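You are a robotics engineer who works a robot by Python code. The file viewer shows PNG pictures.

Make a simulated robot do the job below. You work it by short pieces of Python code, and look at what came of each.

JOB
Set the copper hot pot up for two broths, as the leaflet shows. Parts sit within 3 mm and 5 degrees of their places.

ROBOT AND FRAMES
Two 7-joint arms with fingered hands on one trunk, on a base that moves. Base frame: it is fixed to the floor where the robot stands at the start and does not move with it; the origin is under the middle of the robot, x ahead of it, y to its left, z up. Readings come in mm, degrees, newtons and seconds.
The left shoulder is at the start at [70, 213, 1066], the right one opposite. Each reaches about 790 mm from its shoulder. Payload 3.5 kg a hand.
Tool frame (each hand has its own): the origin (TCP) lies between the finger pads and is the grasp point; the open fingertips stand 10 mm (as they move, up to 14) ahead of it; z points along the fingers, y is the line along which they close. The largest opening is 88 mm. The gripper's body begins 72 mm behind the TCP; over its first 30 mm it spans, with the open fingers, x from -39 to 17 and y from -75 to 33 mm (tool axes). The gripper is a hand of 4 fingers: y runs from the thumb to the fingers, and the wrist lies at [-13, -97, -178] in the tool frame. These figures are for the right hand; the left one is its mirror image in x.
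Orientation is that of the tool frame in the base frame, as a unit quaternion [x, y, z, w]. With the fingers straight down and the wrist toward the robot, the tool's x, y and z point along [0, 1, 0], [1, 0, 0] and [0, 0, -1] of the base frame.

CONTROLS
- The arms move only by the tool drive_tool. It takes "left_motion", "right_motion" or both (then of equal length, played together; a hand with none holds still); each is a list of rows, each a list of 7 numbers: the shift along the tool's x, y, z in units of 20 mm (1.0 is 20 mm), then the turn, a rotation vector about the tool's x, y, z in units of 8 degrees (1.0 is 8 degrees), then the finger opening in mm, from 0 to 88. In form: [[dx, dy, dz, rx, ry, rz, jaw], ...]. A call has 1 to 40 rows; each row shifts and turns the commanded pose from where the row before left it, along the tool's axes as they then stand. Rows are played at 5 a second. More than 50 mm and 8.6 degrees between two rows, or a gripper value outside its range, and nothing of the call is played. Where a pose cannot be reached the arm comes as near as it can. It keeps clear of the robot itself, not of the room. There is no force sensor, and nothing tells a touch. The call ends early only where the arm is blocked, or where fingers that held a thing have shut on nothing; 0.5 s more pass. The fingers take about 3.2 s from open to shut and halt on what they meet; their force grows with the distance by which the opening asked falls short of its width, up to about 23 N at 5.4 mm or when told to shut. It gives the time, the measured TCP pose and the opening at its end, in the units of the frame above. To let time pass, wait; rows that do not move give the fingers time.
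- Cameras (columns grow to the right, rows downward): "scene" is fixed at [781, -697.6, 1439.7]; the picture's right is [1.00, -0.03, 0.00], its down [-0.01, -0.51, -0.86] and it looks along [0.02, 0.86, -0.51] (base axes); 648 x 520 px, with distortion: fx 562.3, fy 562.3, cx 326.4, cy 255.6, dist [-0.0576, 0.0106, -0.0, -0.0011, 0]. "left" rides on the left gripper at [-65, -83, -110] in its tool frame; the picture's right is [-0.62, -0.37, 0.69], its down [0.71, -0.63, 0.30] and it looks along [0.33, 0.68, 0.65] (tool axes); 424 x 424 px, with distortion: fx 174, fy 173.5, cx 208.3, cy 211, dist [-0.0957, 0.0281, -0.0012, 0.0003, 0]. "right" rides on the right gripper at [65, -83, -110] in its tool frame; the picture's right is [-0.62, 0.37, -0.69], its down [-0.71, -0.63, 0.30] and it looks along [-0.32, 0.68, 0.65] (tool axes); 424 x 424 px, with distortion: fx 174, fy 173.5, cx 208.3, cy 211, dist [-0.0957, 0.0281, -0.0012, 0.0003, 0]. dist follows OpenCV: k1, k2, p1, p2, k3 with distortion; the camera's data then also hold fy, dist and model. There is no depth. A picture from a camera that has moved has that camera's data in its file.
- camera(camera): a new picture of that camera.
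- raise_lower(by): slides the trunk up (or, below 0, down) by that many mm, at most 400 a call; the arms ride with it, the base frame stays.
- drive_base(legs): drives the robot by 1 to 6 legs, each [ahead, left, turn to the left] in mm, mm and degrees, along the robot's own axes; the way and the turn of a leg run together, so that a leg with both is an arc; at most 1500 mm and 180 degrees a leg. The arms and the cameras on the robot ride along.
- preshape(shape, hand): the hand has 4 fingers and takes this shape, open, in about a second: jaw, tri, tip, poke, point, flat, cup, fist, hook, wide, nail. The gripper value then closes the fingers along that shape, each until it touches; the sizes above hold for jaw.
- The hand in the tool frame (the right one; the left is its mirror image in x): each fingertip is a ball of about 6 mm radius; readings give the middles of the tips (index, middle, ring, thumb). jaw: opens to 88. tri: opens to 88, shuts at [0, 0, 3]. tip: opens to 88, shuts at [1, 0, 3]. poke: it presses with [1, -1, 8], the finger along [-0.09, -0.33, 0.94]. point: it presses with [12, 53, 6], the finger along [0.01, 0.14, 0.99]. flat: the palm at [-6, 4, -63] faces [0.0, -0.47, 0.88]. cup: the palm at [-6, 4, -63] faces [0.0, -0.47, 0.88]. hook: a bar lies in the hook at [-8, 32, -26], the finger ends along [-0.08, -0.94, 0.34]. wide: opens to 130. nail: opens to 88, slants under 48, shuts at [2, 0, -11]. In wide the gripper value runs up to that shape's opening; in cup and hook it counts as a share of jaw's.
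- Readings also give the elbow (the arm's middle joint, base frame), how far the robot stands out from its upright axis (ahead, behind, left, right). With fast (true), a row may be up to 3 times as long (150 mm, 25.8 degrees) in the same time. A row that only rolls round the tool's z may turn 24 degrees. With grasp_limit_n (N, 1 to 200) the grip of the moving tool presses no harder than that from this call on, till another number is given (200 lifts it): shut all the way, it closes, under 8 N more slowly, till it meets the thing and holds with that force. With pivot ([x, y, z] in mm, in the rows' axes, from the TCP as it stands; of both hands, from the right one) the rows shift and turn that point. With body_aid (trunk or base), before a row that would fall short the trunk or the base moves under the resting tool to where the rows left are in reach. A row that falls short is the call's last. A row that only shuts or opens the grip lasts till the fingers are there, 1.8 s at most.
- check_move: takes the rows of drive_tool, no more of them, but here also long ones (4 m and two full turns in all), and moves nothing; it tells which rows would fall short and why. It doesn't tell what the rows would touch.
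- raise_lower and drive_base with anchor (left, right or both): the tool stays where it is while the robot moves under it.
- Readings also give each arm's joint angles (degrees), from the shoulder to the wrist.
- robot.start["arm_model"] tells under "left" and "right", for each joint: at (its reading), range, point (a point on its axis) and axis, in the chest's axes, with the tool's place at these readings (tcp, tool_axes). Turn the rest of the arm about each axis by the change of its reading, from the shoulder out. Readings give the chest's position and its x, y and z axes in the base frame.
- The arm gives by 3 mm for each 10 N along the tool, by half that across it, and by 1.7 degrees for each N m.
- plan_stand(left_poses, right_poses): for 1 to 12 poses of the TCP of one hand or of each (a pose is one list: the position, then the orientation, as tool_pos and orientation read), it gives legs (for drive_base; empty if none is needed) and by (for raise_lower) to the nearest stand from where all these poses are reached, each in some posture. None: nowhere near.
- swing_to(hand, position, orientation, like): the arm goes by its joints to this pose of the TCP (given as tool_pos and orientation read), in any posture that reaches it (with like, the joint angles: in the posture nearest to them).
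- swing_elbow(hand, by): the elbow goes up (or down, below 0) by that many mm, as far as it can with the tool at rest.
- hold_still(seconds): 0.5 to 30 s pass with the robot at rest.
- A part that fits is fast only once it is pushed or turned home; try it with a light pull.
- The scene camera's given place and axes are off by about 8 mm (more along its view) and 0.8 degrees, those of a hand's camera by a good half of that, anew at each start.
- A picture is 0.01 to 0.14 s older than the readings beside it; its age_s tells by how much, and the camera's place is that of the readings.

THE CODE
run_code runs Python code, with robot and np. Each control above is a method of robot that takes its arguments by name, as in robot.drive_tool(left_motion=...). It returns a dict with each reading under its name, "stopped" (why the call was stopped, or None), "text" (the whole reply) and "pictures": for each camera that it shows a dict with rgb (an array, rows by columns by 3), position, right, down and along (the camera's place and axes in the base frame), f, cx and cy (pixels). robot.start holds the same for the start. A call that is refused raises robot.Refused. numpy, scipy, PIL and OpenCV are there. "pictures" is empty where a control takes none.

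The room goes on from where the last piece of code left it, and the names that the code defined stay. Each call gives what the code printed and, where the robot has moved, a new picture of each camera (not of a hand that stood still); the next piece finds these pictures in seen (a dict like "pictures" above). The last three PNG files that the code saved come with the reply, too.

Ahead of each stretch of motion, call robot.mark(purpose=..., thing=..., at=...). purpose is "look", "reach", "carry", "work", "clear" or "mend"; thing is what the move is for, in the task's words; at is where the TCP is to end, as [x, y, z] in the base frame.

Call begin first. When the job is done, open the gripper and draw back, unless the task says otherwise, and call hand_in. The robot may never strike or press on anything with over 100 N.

Request:
begin()

```text
The code runs in /workdir/runs/start0.
time_s: 0.0
left_tool_pos: [429.2, 363.9, 1116.4]
left_orientation: [0.707, 0.707, 0.0, 0.002]
left_gripper_width: 87.8
left_shape: jaw
left_fingertips: [[-4.9, 48.6, 2.1], [9.7, 50.2, 3.0], [22.6, 50.2, 0.1], [0.2, -49.7, 0.6]]
left_joint angles: [169.9, -9.5, -54.6, 107.9, -51.8, -32.3, -6.0]
left_elbow: [139.7, 186.2, 1353.9]
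right_tool_pos: [558.3, -65.9, 1085.5]
right_orientation: [0.707, 0.707, -0.001, 0.0]
right_gripper_width: 87.5
right_shape: jaw
right_fingertips: [[5.0, 48.3, 2.2], [-9.0, 50.2, 2.5], [-22.7, 50.3, -0.4], [0.1, -49.7, 0.2]]
right_joint angles: [153.5, 4.3, 41.3, 86.8, 44.6, -28.6, -7.4]
right_elbow: [222.5, -218.3, 1321.6]
trunk travel left (down, up): [-629.0, 211.0]
robot x, y, heading: [0.1, -1.0, -0.0]
stands out: [622.0, 265.0, 415.0, 283.0]
chest position: [2.8, 0.0, 1066.2]
chest axes: [[1.0, 0.0, -0.0025], [0.0, 1.0, -0.0007], [0.0025, 0.0007, 1.0]]
at 0 s; pictures: scene, right, left
```

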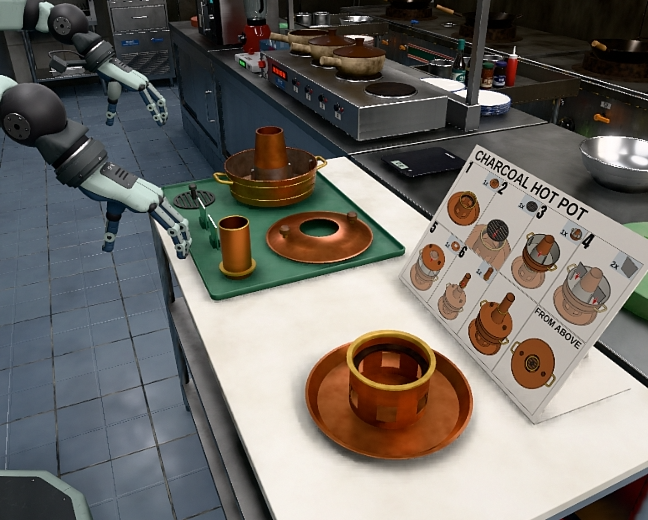

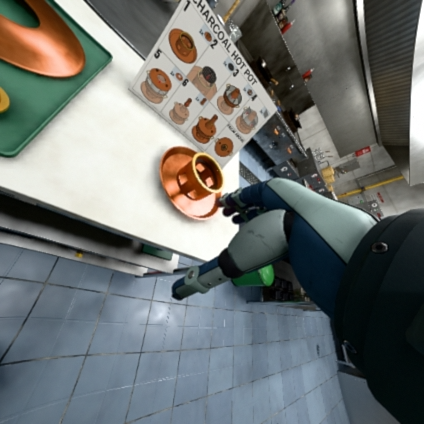

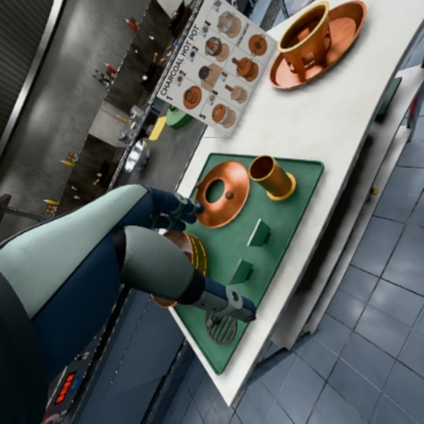

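```python
from PIL import Image
import cv2, json
P=robot.start['pictures']
print(robot.start.keys())
for k,v in P.items():
    print(k,{a:(b if a!='rgb' else b.shape) for a,b in v.items()})
def crop(p,box,s,name):
    im=Image.fromarray(p['rgb'] if isinstance(p,dict) else p).crop(box)
    im=im.resize((int(im.width*s),int(im.height*s)),Image.BICUBIC); im.save(name)
crop(P['scene'],(390,135,648,430),4,'a.png')
crop(P['scene'],(150,110,410,310),5,'b.png')
crop(P['left'],(140,140,340,390),5,'c.png')
print(robot.start['arm_model'])
```

```text
dict_keys(['stopped', 'text', 'time_s', 'left_tool_pos', 'left_orientation', 'left_gripper_width', 'left_shape', 'left_fingertips', 'left_joint angles', 'left_elbow', 'right_tool_pos', 'right_orientation', 'right_gripper_width', 'right_shape', 'right_fingertips', 'right_joint angles', 'right_elbow', 'trunk travel left (down, up)', 'robot x, y, heading', 'stands out', 'chest position', 'chest axes', 'pictures', 'arm_model'])
scene {'position': array([ 781. , -697.6, 1439.7]), 'right': array([ 0.9996, -0.0277,  0.    ]), 'down': array([-0.0142, -0.5138, -0.8578]), 'along': array([ 0.0238,  0.8574, -0.514 ]), 'f': 562.3, 'cx': 326.4, 'cy': 255.6, 'fy': 562.3, 'dist': array([-0.0576,  0.0106, -0.    , -0.0011,  0.    ]), 'model': 'radial', 'age_s': 0.028, 'rgb': (520, 648, 3)}
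right {'position': array([ 475. ,   -1.3, 1195. ]), 'right': array([ 0.3693, -0.6191,  0.693 ]), 'down': array([-0.6307, -0.7147, -0.3024]), 'along': array([ 0.6825, -0.3254, -0.6545]), 'f': 174.0, 'cx': 208.3, 'cy': 211.0, 'fy': 173.5, 'dist': array([-0.0957,  0.0281, -0.0012,  0.0003,  0.    ]), 'model': 'radial', 'age_s': 0.024, 'rgb': (424, 424, 3)}
left {'position': array([ 346.2,  298.3, 1225.7]), 'right': array([-0.369 , -0.6203, -0.6922]), 'down': array([-0.6305,  0.7142, -0.3039]), 'along': array([ 0.6828,  0.3243, -0.6546]), 'f': 174.0, 'cx': 208.3, 'cy': 211.0, 'fy': 173.5, 'dist': array([-0.0957,  0.0281, -0.0012,  0.0003,  0.    ]), 'model': 'radial', 'age_s': 0.049, 'rgb': (424, 424, 3)}
{'left': {'at': [169.86, -9.53, -54.64, 107.85, -51.81, -32.35, -6.02], 'range': [[-66.0, 170.0], [-23.0, 147.0], [-147.0, 147.0], [2.0, 144.0], [-84.0, 84.0], [-115.0, 115.0], [-172.0, 172.0]], 'point': [[67.3, 144.7, 0.4], [67.3, 212.2, 0.5], [82.4, 197.5, 86.4], [135.0, 186.4, 288.0], [258.5, 369.9, 256.0], [326.1, 374.0, 230.7], [359.4, 374.0, 186.9]], 'axis': [[0.0, -1.0, -0.0007], [-0.9848, -0.0001, 0.1736], [-0.1712, 0.1662, -0.9711], [-0.7865, 0.5706, 0.2363], [0.3449, 0.0883, 0.9345], [0.0837, -0.9945, 0.0631], [-0.6053, -0.0004, 0.796]], 'slides': [False, False, False, False, False, False, False], 'tcp': [423.7, 361.4, 53.3], 'tool_axes': [[-0.0001, 1.0, 0.0004], [1.0, 0.0001, 0.0044], [0.0044, 0.0004, -1.0]]}, 'right': {'at': [153.46, 4.34, 41.34, 86.78, 44.63, -28.61, -7.36], 'range': [[-66.0, 170.0], [-23.0, 147.0], [-147.0, 147.0], [2.0, 144.0], [-84.0, 84.0], [-115.0, 115.0], [-172.0, 172.0]], 'point': [[67.3, -146.1, 0.2], [67.3, -213.6, 0.2], [106.5, -220.3, 79.3], [218.2, -217.1, 255.4], [389.1, -75.5, 229.0], [454.8, -79.9, 199.2], [488.1, -79.8, 155.4]],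 'axis': [[0.0, -1.0, -0.0007], [0.8958, 0.0003, -0.4445], [0.4433, -0.0763, 0.8931], [-0.5664, 0.7484, 0.345], [-0.4035, 0.1132, -0.908], [-0.1017, -0.9917, -0.0784], [0.6051, 0.0009, -0.7962]], 'slides': [False, False, False, False, False, False, False], 'tcp': [552.4, -67.1, 21.8], 'tool_axes': [[-0.0002, 1.0, 0.001], [1.0, 0.0002, 0.0041], [0.0041, 0.001, -1.0]]}}
at 0 s; pictures: a.png, b.png, c.png
```

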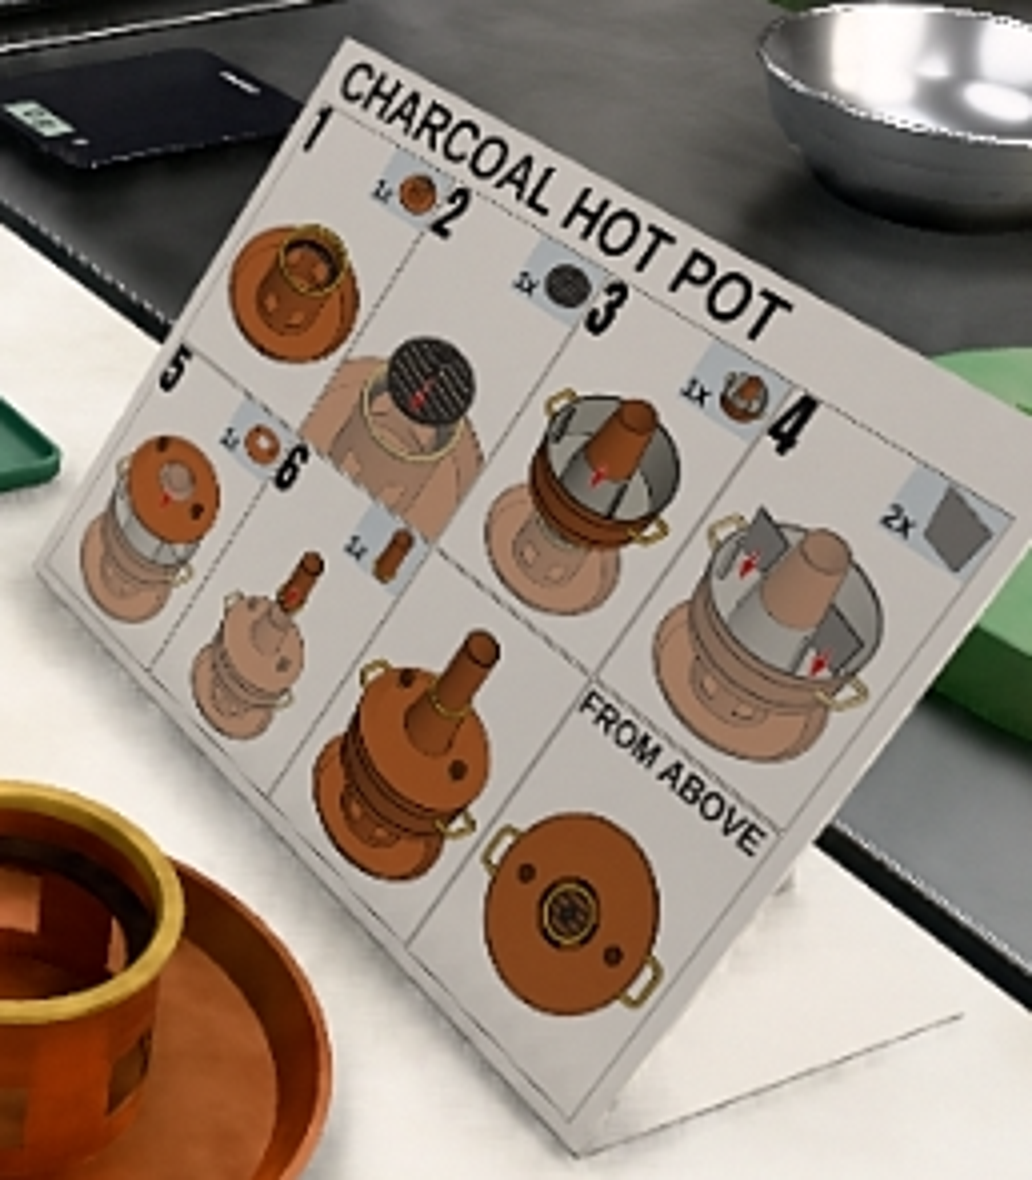

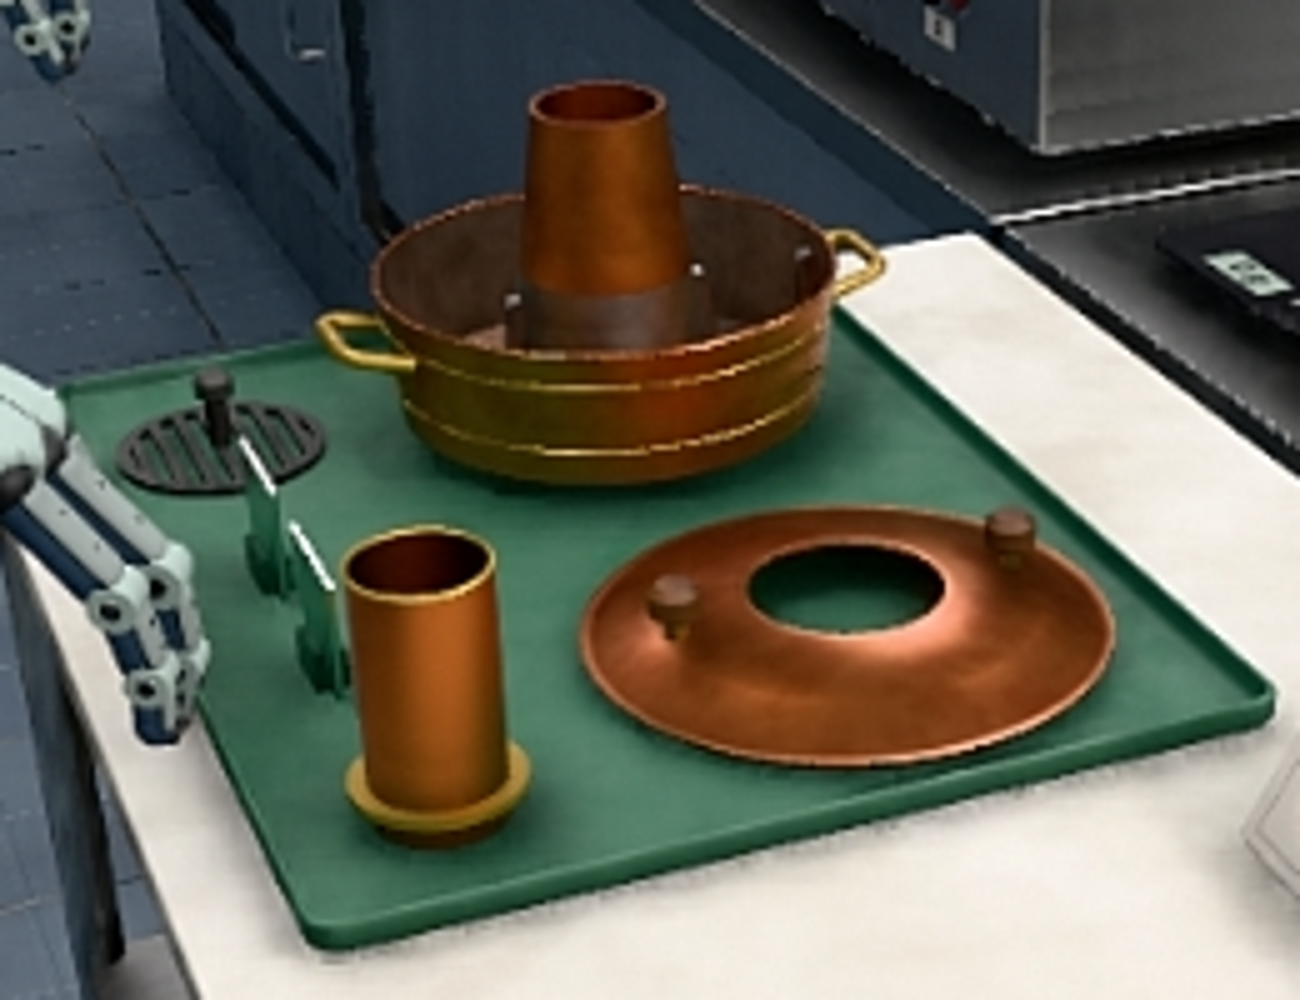

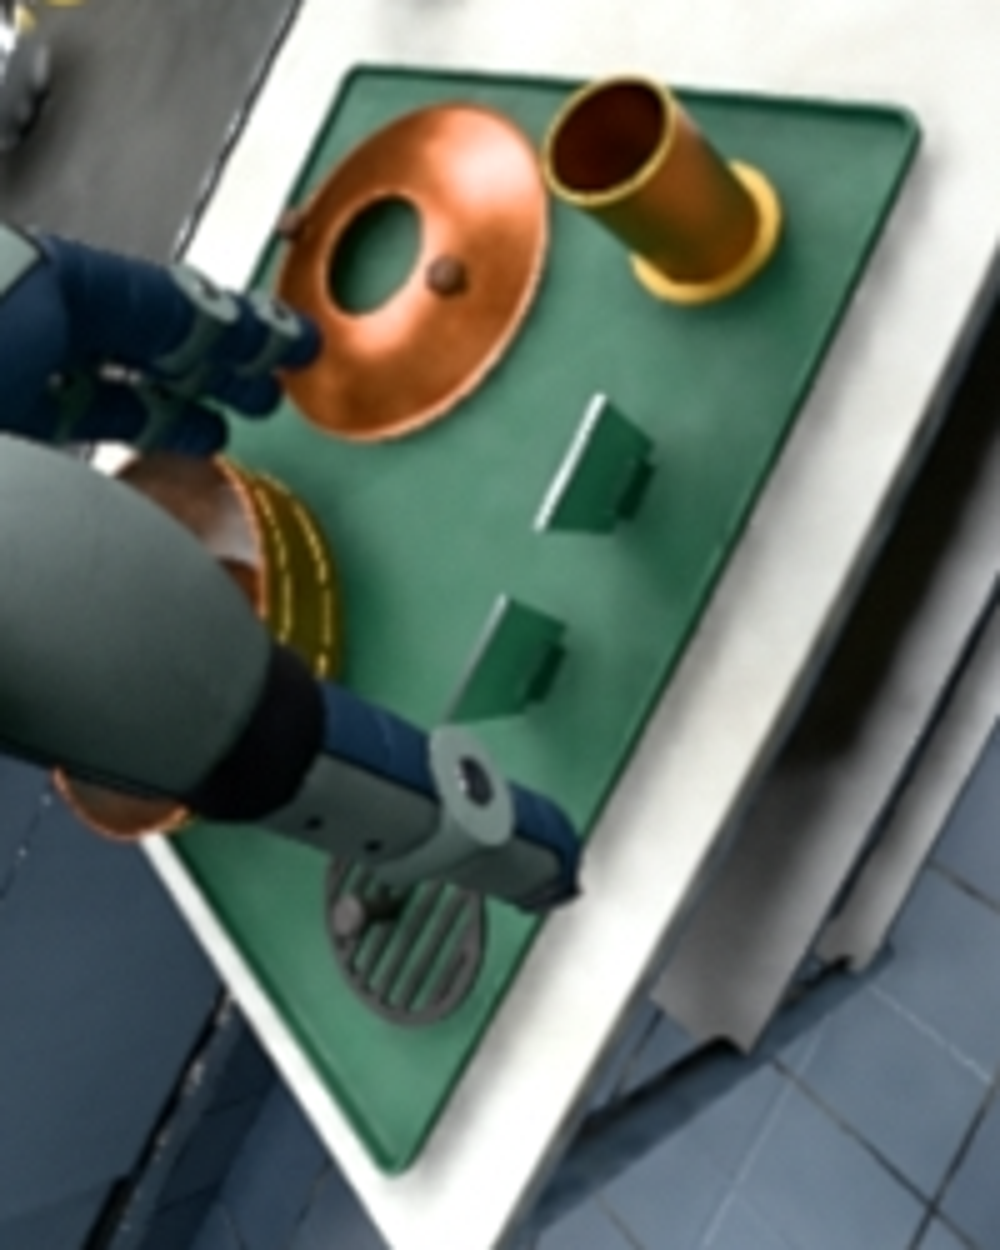

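```python
from scipy.spatial.transform import Rotation as Rot
from scipy.optimize import least_squares
def K(p): return np.array([[p['f'],0,p['cx']],[0,p.get('fy',p['f']),p['cy']],[0,0,1.]])
def Rm(p): return np.array([p['right'],p['down'],p['along']])
def ray(p,uv):
    q=cv2.undistortPointsIter(np.array(uv,float).reshape(-1,1,2),K(p),np.array(p['dist']),None,None,(3,100,1e-9)).reshape(-1,2)
    d=np.c_[q,np.ones(len(q))]@Rm(p)
    d/=np.linalg.norm(d,axis=1)[:,None]
    return d if np.ndim(uv)>1 else d[0]
def proj(p,X):
    X=np.array(X,float); c=(X.reshape(-1,3)-p['position'])@Rm(p).T
    uv,_=cv2.projectPoints(c,np.zeros(3),np.zeros(3),K(p),np.array(p['dist']))
    uv=uv.reshape(-1,2)
    return uv if X.ndim>1 else uv[0]
def onz(p,uv,z):
    d=ray(p,uv); o=np.array(p['position'])
    return o+d*((z-o[2])/d[...,2])[...,None] if d.ndim>1 else o+d*(z-o[2])/d[2]
def tri(obs):
    A=np.zeros((3,3));b=np.zeros(3)
    for p,uv in obs:
        d=ray(p,uv);M=np.eye(3)-np.outer(d,d);A+=M;b+=M@p['position']
    X=np.linalg.solve(A,b)
    return X,[np.round(proj(p,X)-uv,1) for p,uv in obs]
def avgpic(c,n=8):
    ps=[robot.camera(camera=c)['pictures'][c] for i in range(n)]
    p=dict(ps[-1]); p['rgb']=np.mean([q['rgb'] for q in ps],0).round().astype(np.uint8); return p
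r=robot.camera(camera='scene'); print(r['text'])
S0=avgpic('scene');L0=avgpic('left');R0=avgpic('right')
print(np.abs(S0['rgb'].astype(float)-P['scene']['rgb']).mean())
src=np.float32([[390+347/4,135+38/4],[390+1075/4,135+440/4],[390+578/4,135+1158/4],[390+35/4,135+570/4]])
H=cv2.getPerspectiveTransform(src-0.5,np.float32([[0,0],[1500,0],[1500,1100],[0,1100]]))
Image.fromarray(cv2.warpPerspective(S0['rgb'],H,(1500,1100),flags=cv2.INTER_LANCZOS4)).save('a.png')
crop(S0,(290,315,490,470),6,'b.png')
crop(R0,(100,0,290,230),5,'c.png')
print(robot.camera(camera='scene')['time_s'])
```

```text
taken
0.6000019784742007
Traceback (most recent call last):
  File "code2", line 36, in <module>
    print(robot.camera(camera='scene')['time_s'])
          ~~~~~~~~~~~~~~~~~~~~~~~~~~~~^^^^^^^^^^
KeyError: 'time_s'
at 0 s; pictures: a.png, b.png, c.png
```

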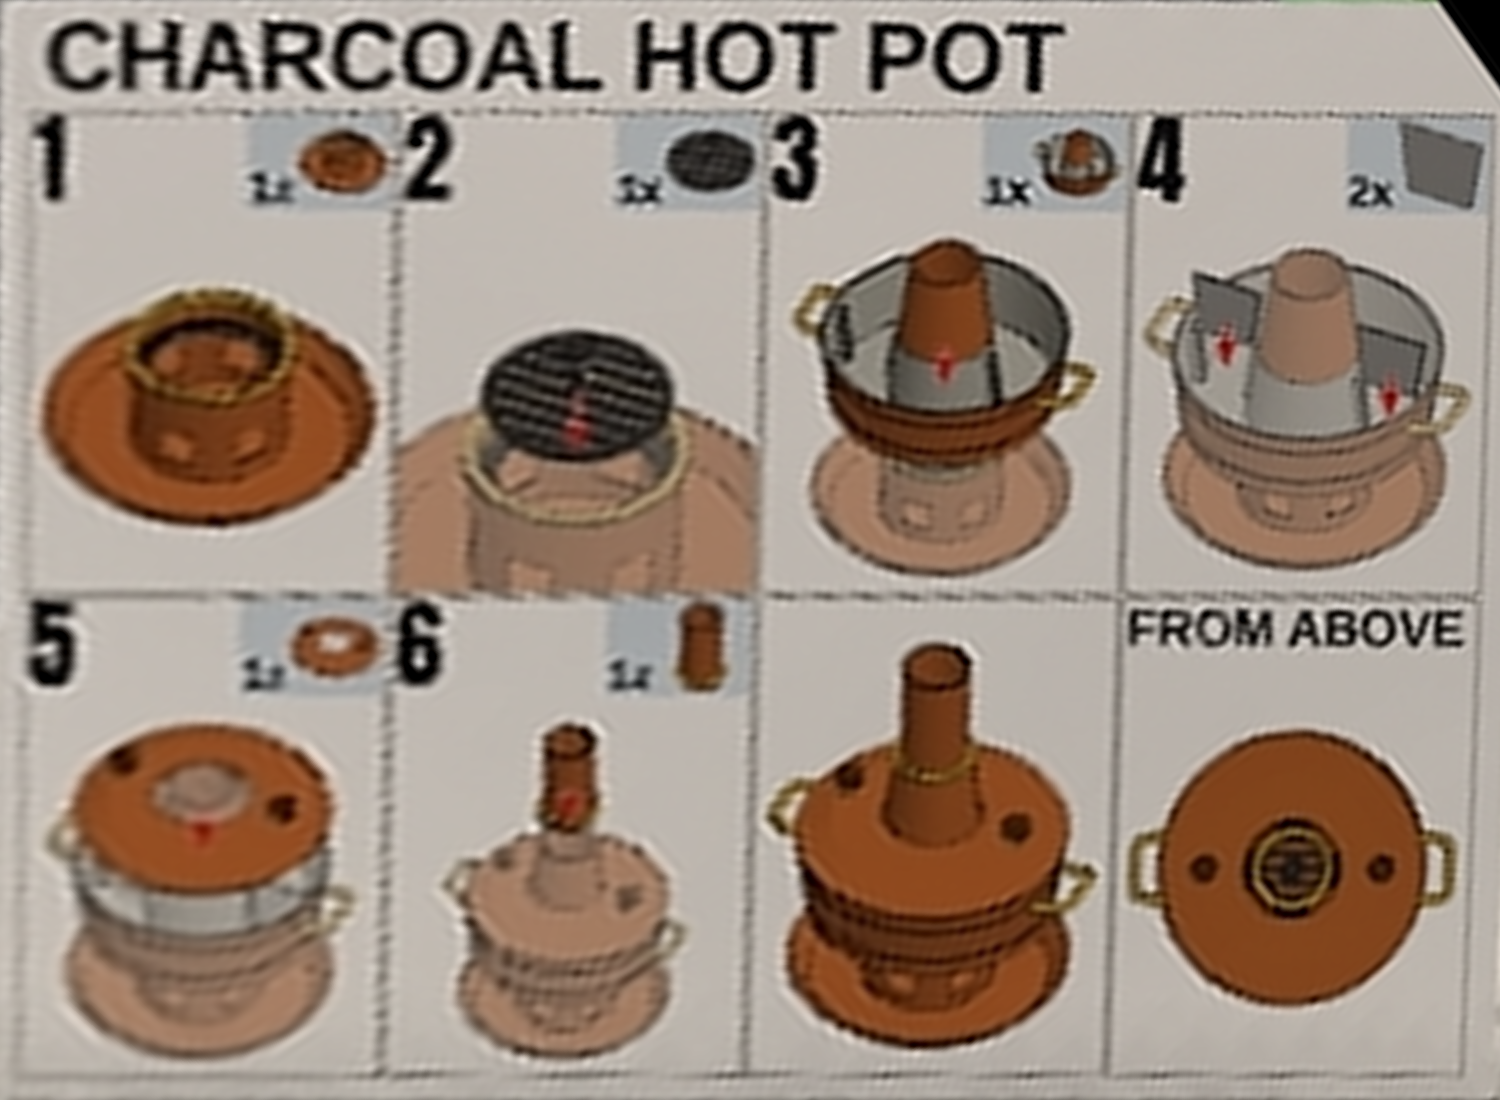

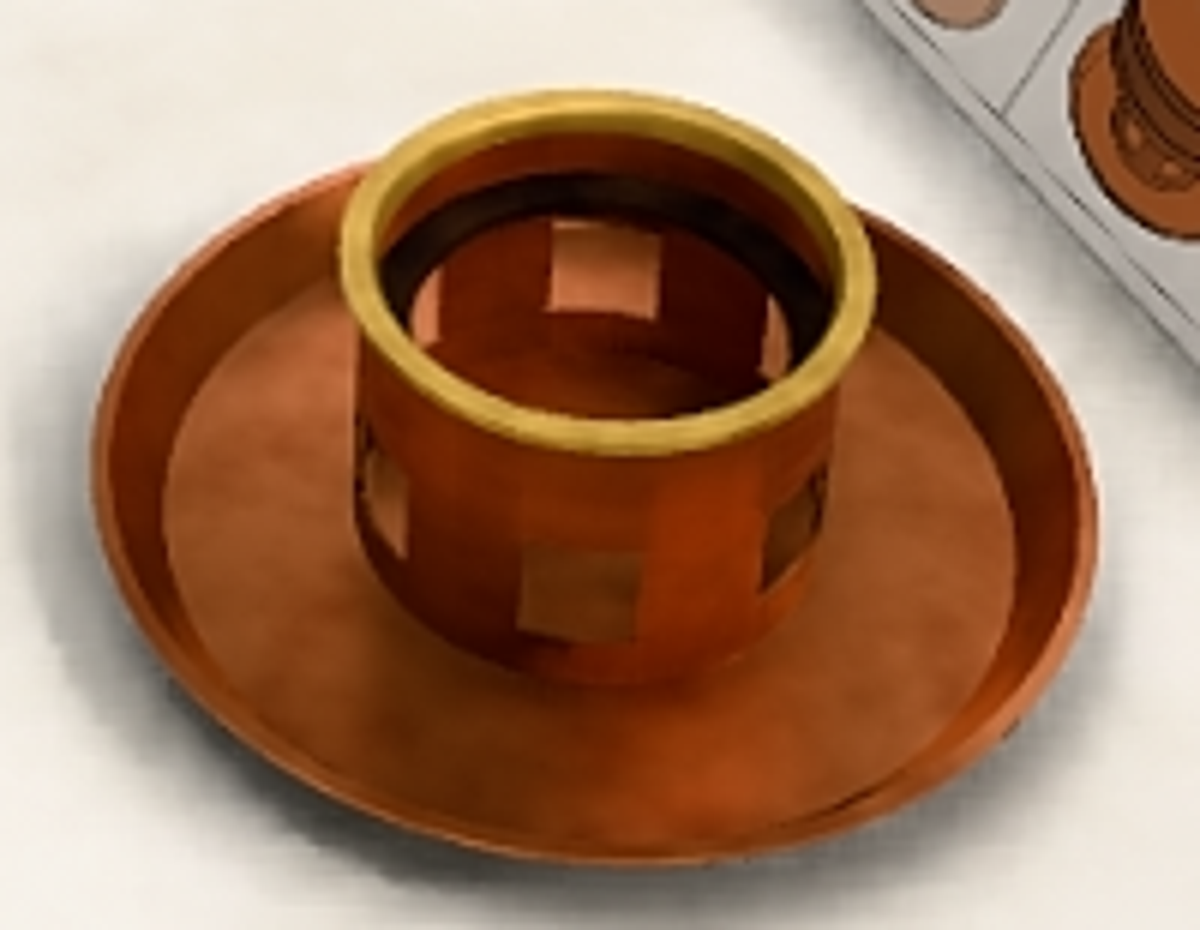

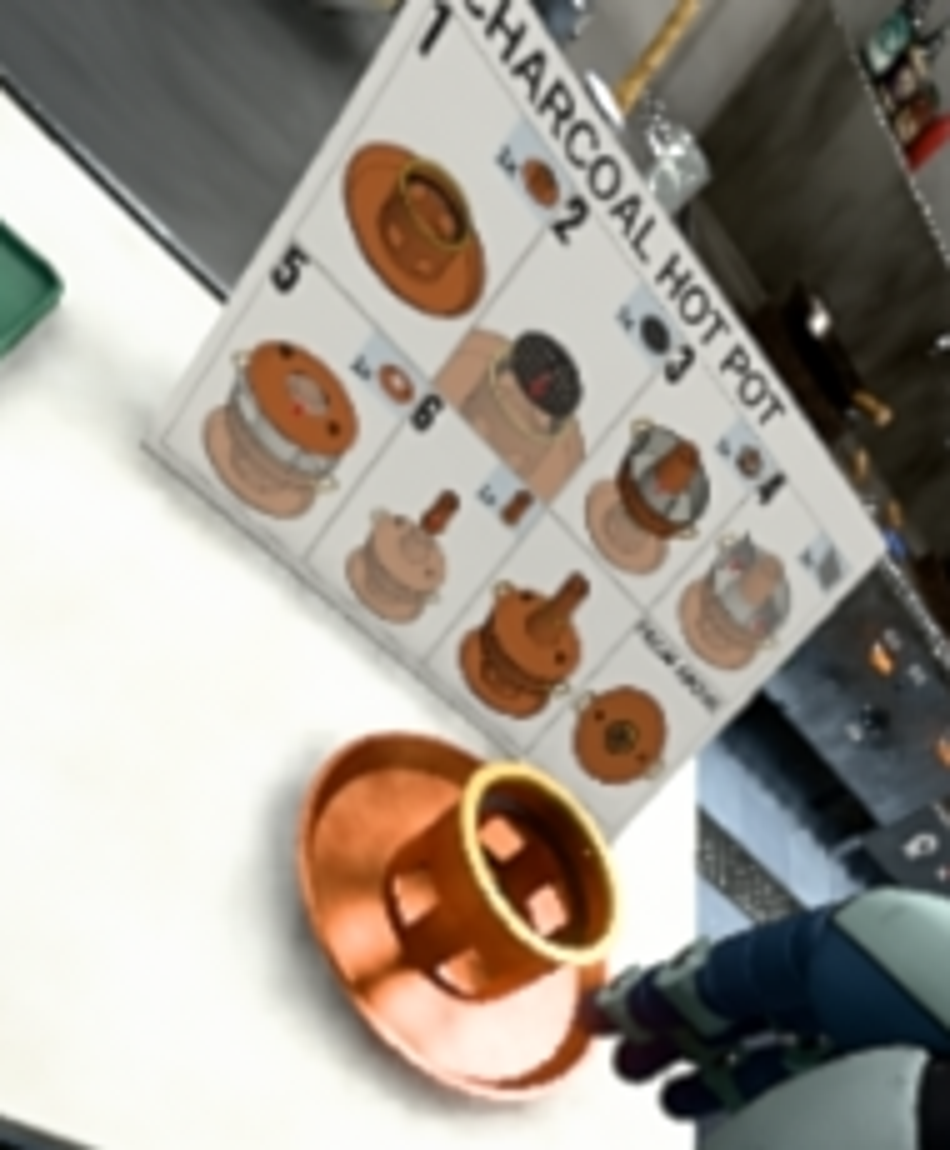

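```python
from PIL import ImageDraw
def view(p,box,s,name,pts=None,curves=None,grid=10,gamma=1.0):
    a=p['rgb']
    if gamma!=1: a=(255*(a/255.)**gamma).astype(np.uint8)
    im=Image.fromarray(a).crop(box)
    im=im.resize((int(im.width*s),int(im.height*s)),Image.BICUBIC); d=ImageDraw.Draw(im)
    f=lambda u,v:((u-box[0]+0.5)*s,(v-box[1]+0.5)*s)
    if grid:
        us=[u for u in range(box[0],box[2]) if u%grid==0]; vs=[v for v in range(box[1],box[3]) if v%grid==0]
        for u in us:
            d.text((f(u,0)[0]-8,0),str(u),fill=(255,0,255))
        for v in vs:
            d.text((0,f(0,v)[1]-5),str(v),fill=(255,0,255))
        for u in us:
            for v in vs:
                x,y=f(u,v); d.ellipse((x-1,y-1,x+1,y+1),fill=(255,0,255))
    for c in (curves or []):
        uv=proj(p,np.array(c)); d.line([f(*q) for q in uv],fill=(0,255,255),width=1)
    for X in (pts if pts is not None else []):
        x,y=f(*(proj(p,X) if len(X)==3 else X)); d.line((x-5,y,x+5,y),fill=(255,0,0)); d.line((x,y-5,x,y+5),fill=(255,0,0))
    if name: im.save(name)
    return im
view(L0,(150,140,340,415),5,'a.png')
view(L0,(150,0,380,150),6,'b.png')
view(R0,(0,0,290,260),5,'c.png')
```

```text
at 0 s; pictures: a.png, b.png, c.png
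```

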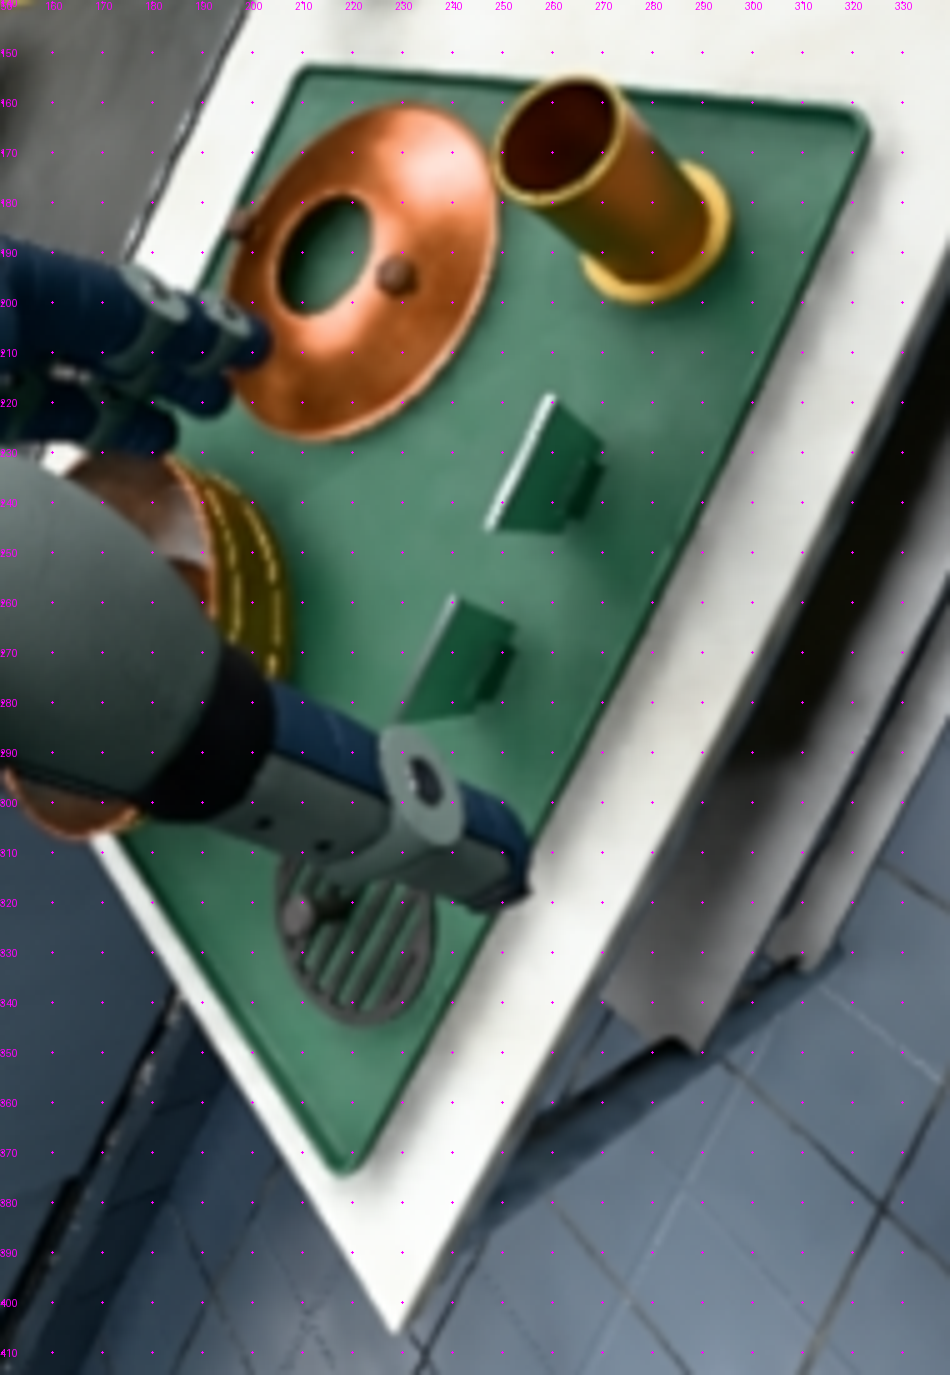

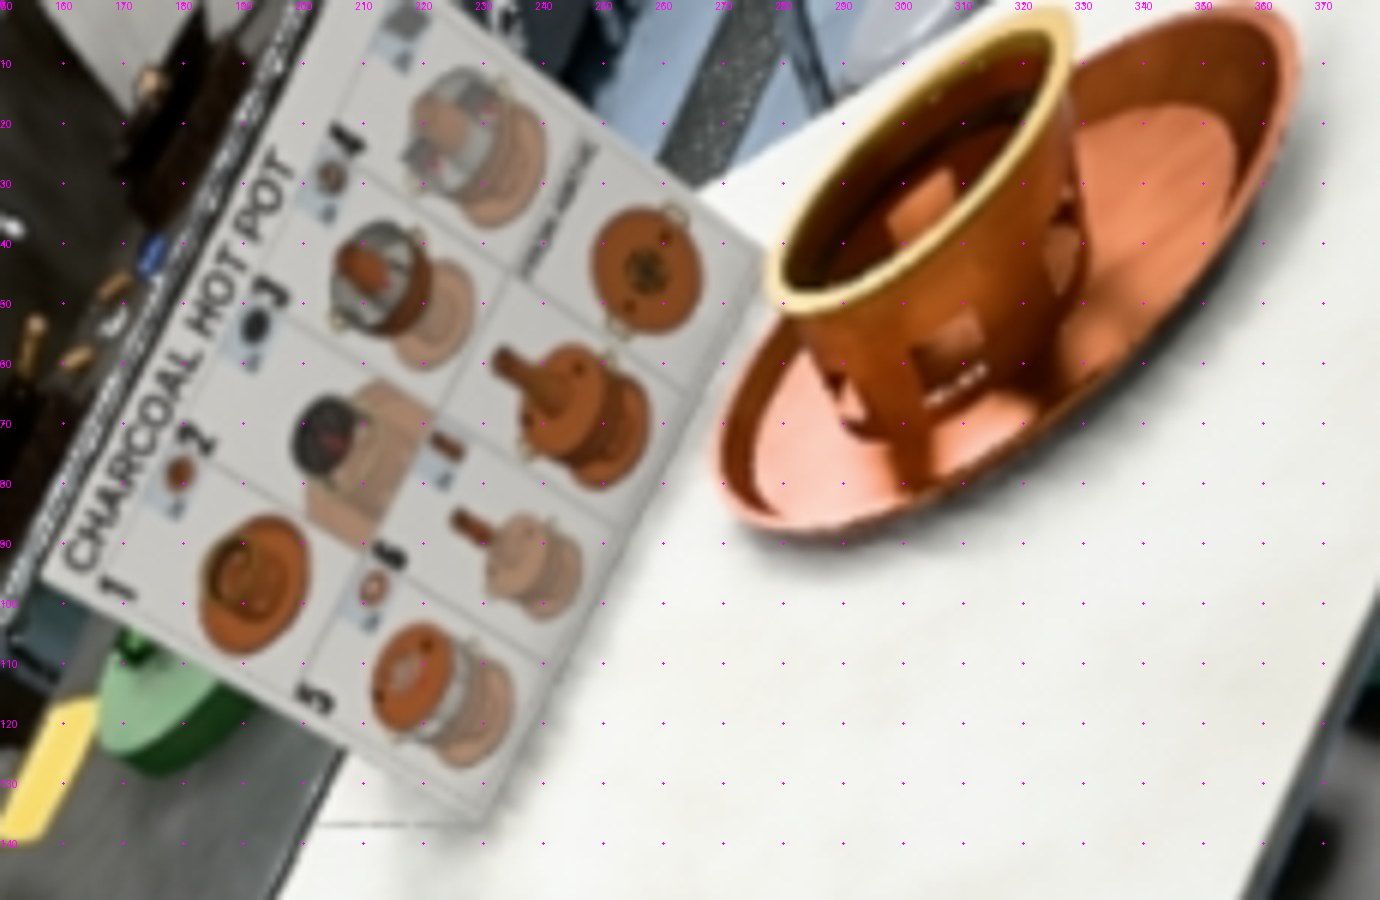

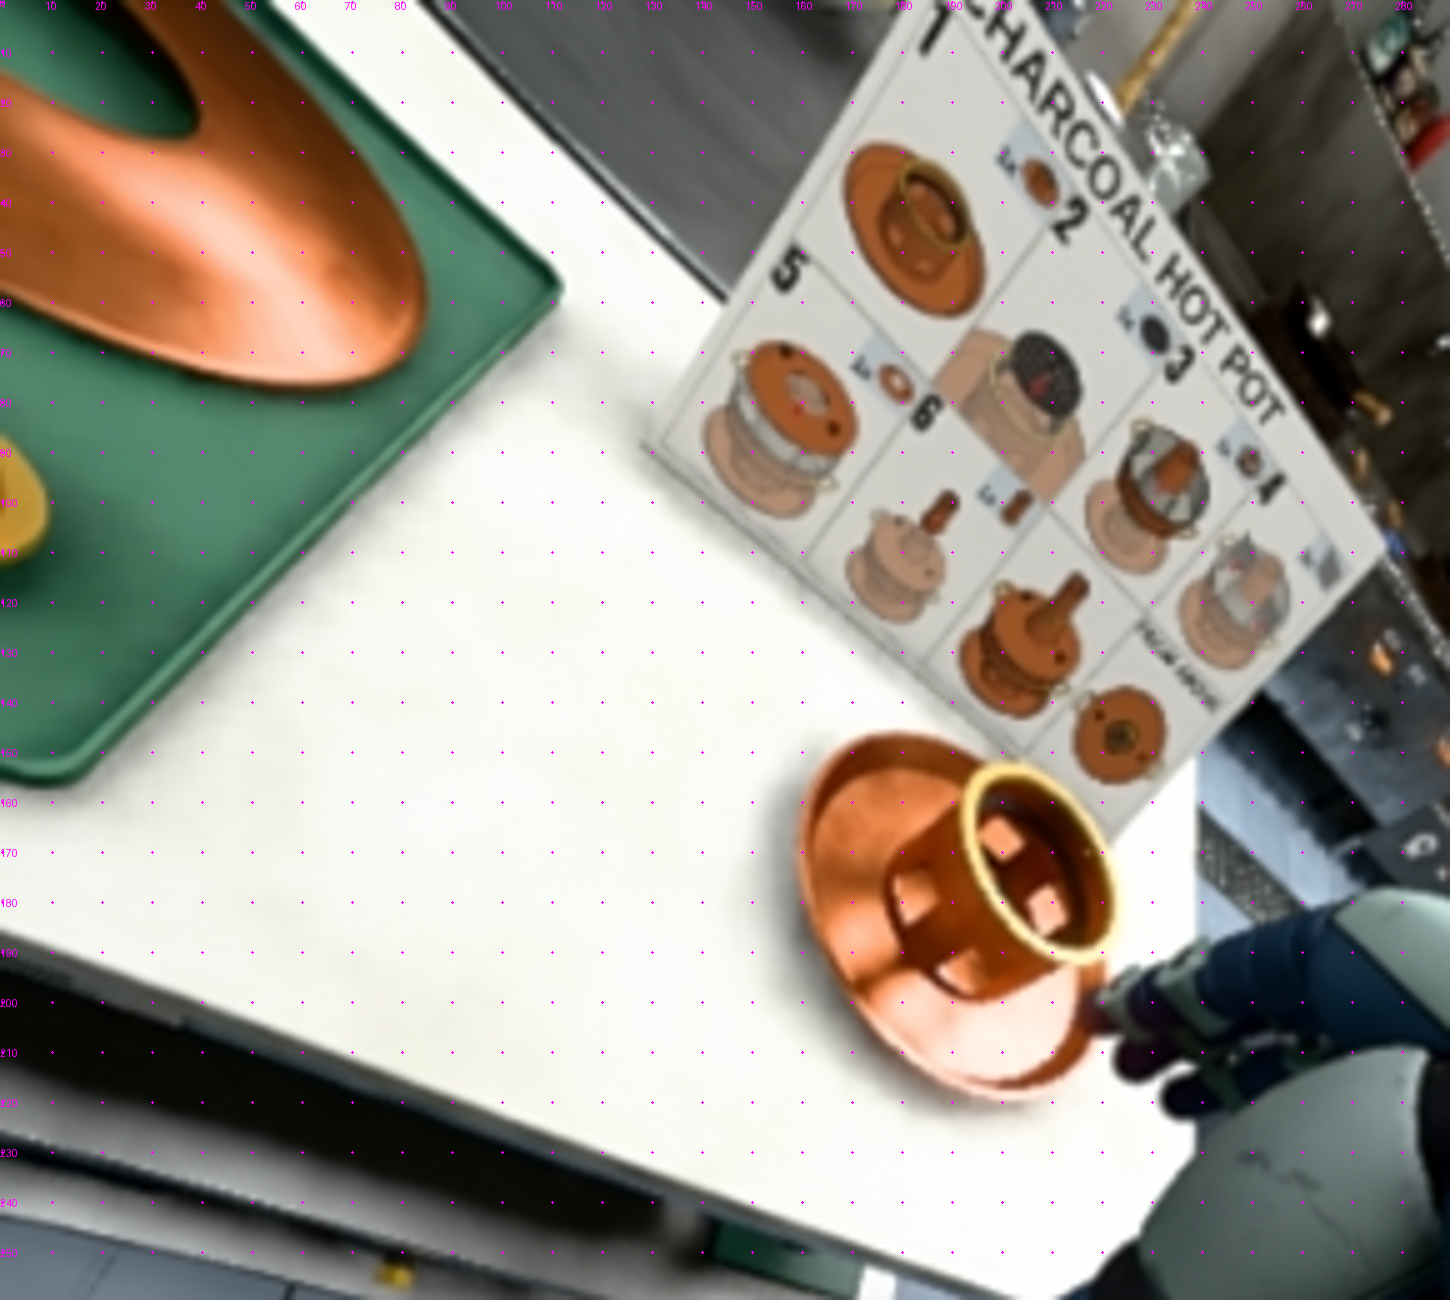

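```python
view(S0,(140,160,280,310),9,'a.png',gamma=0.8)
view(S0,(200,115,340,220),10,'b.png',gamma=0.6)
view(S0,(255,135,490,300),6,'c.png')
```

```text
at 0 s; pictures: a.png, b.png, c.png
```

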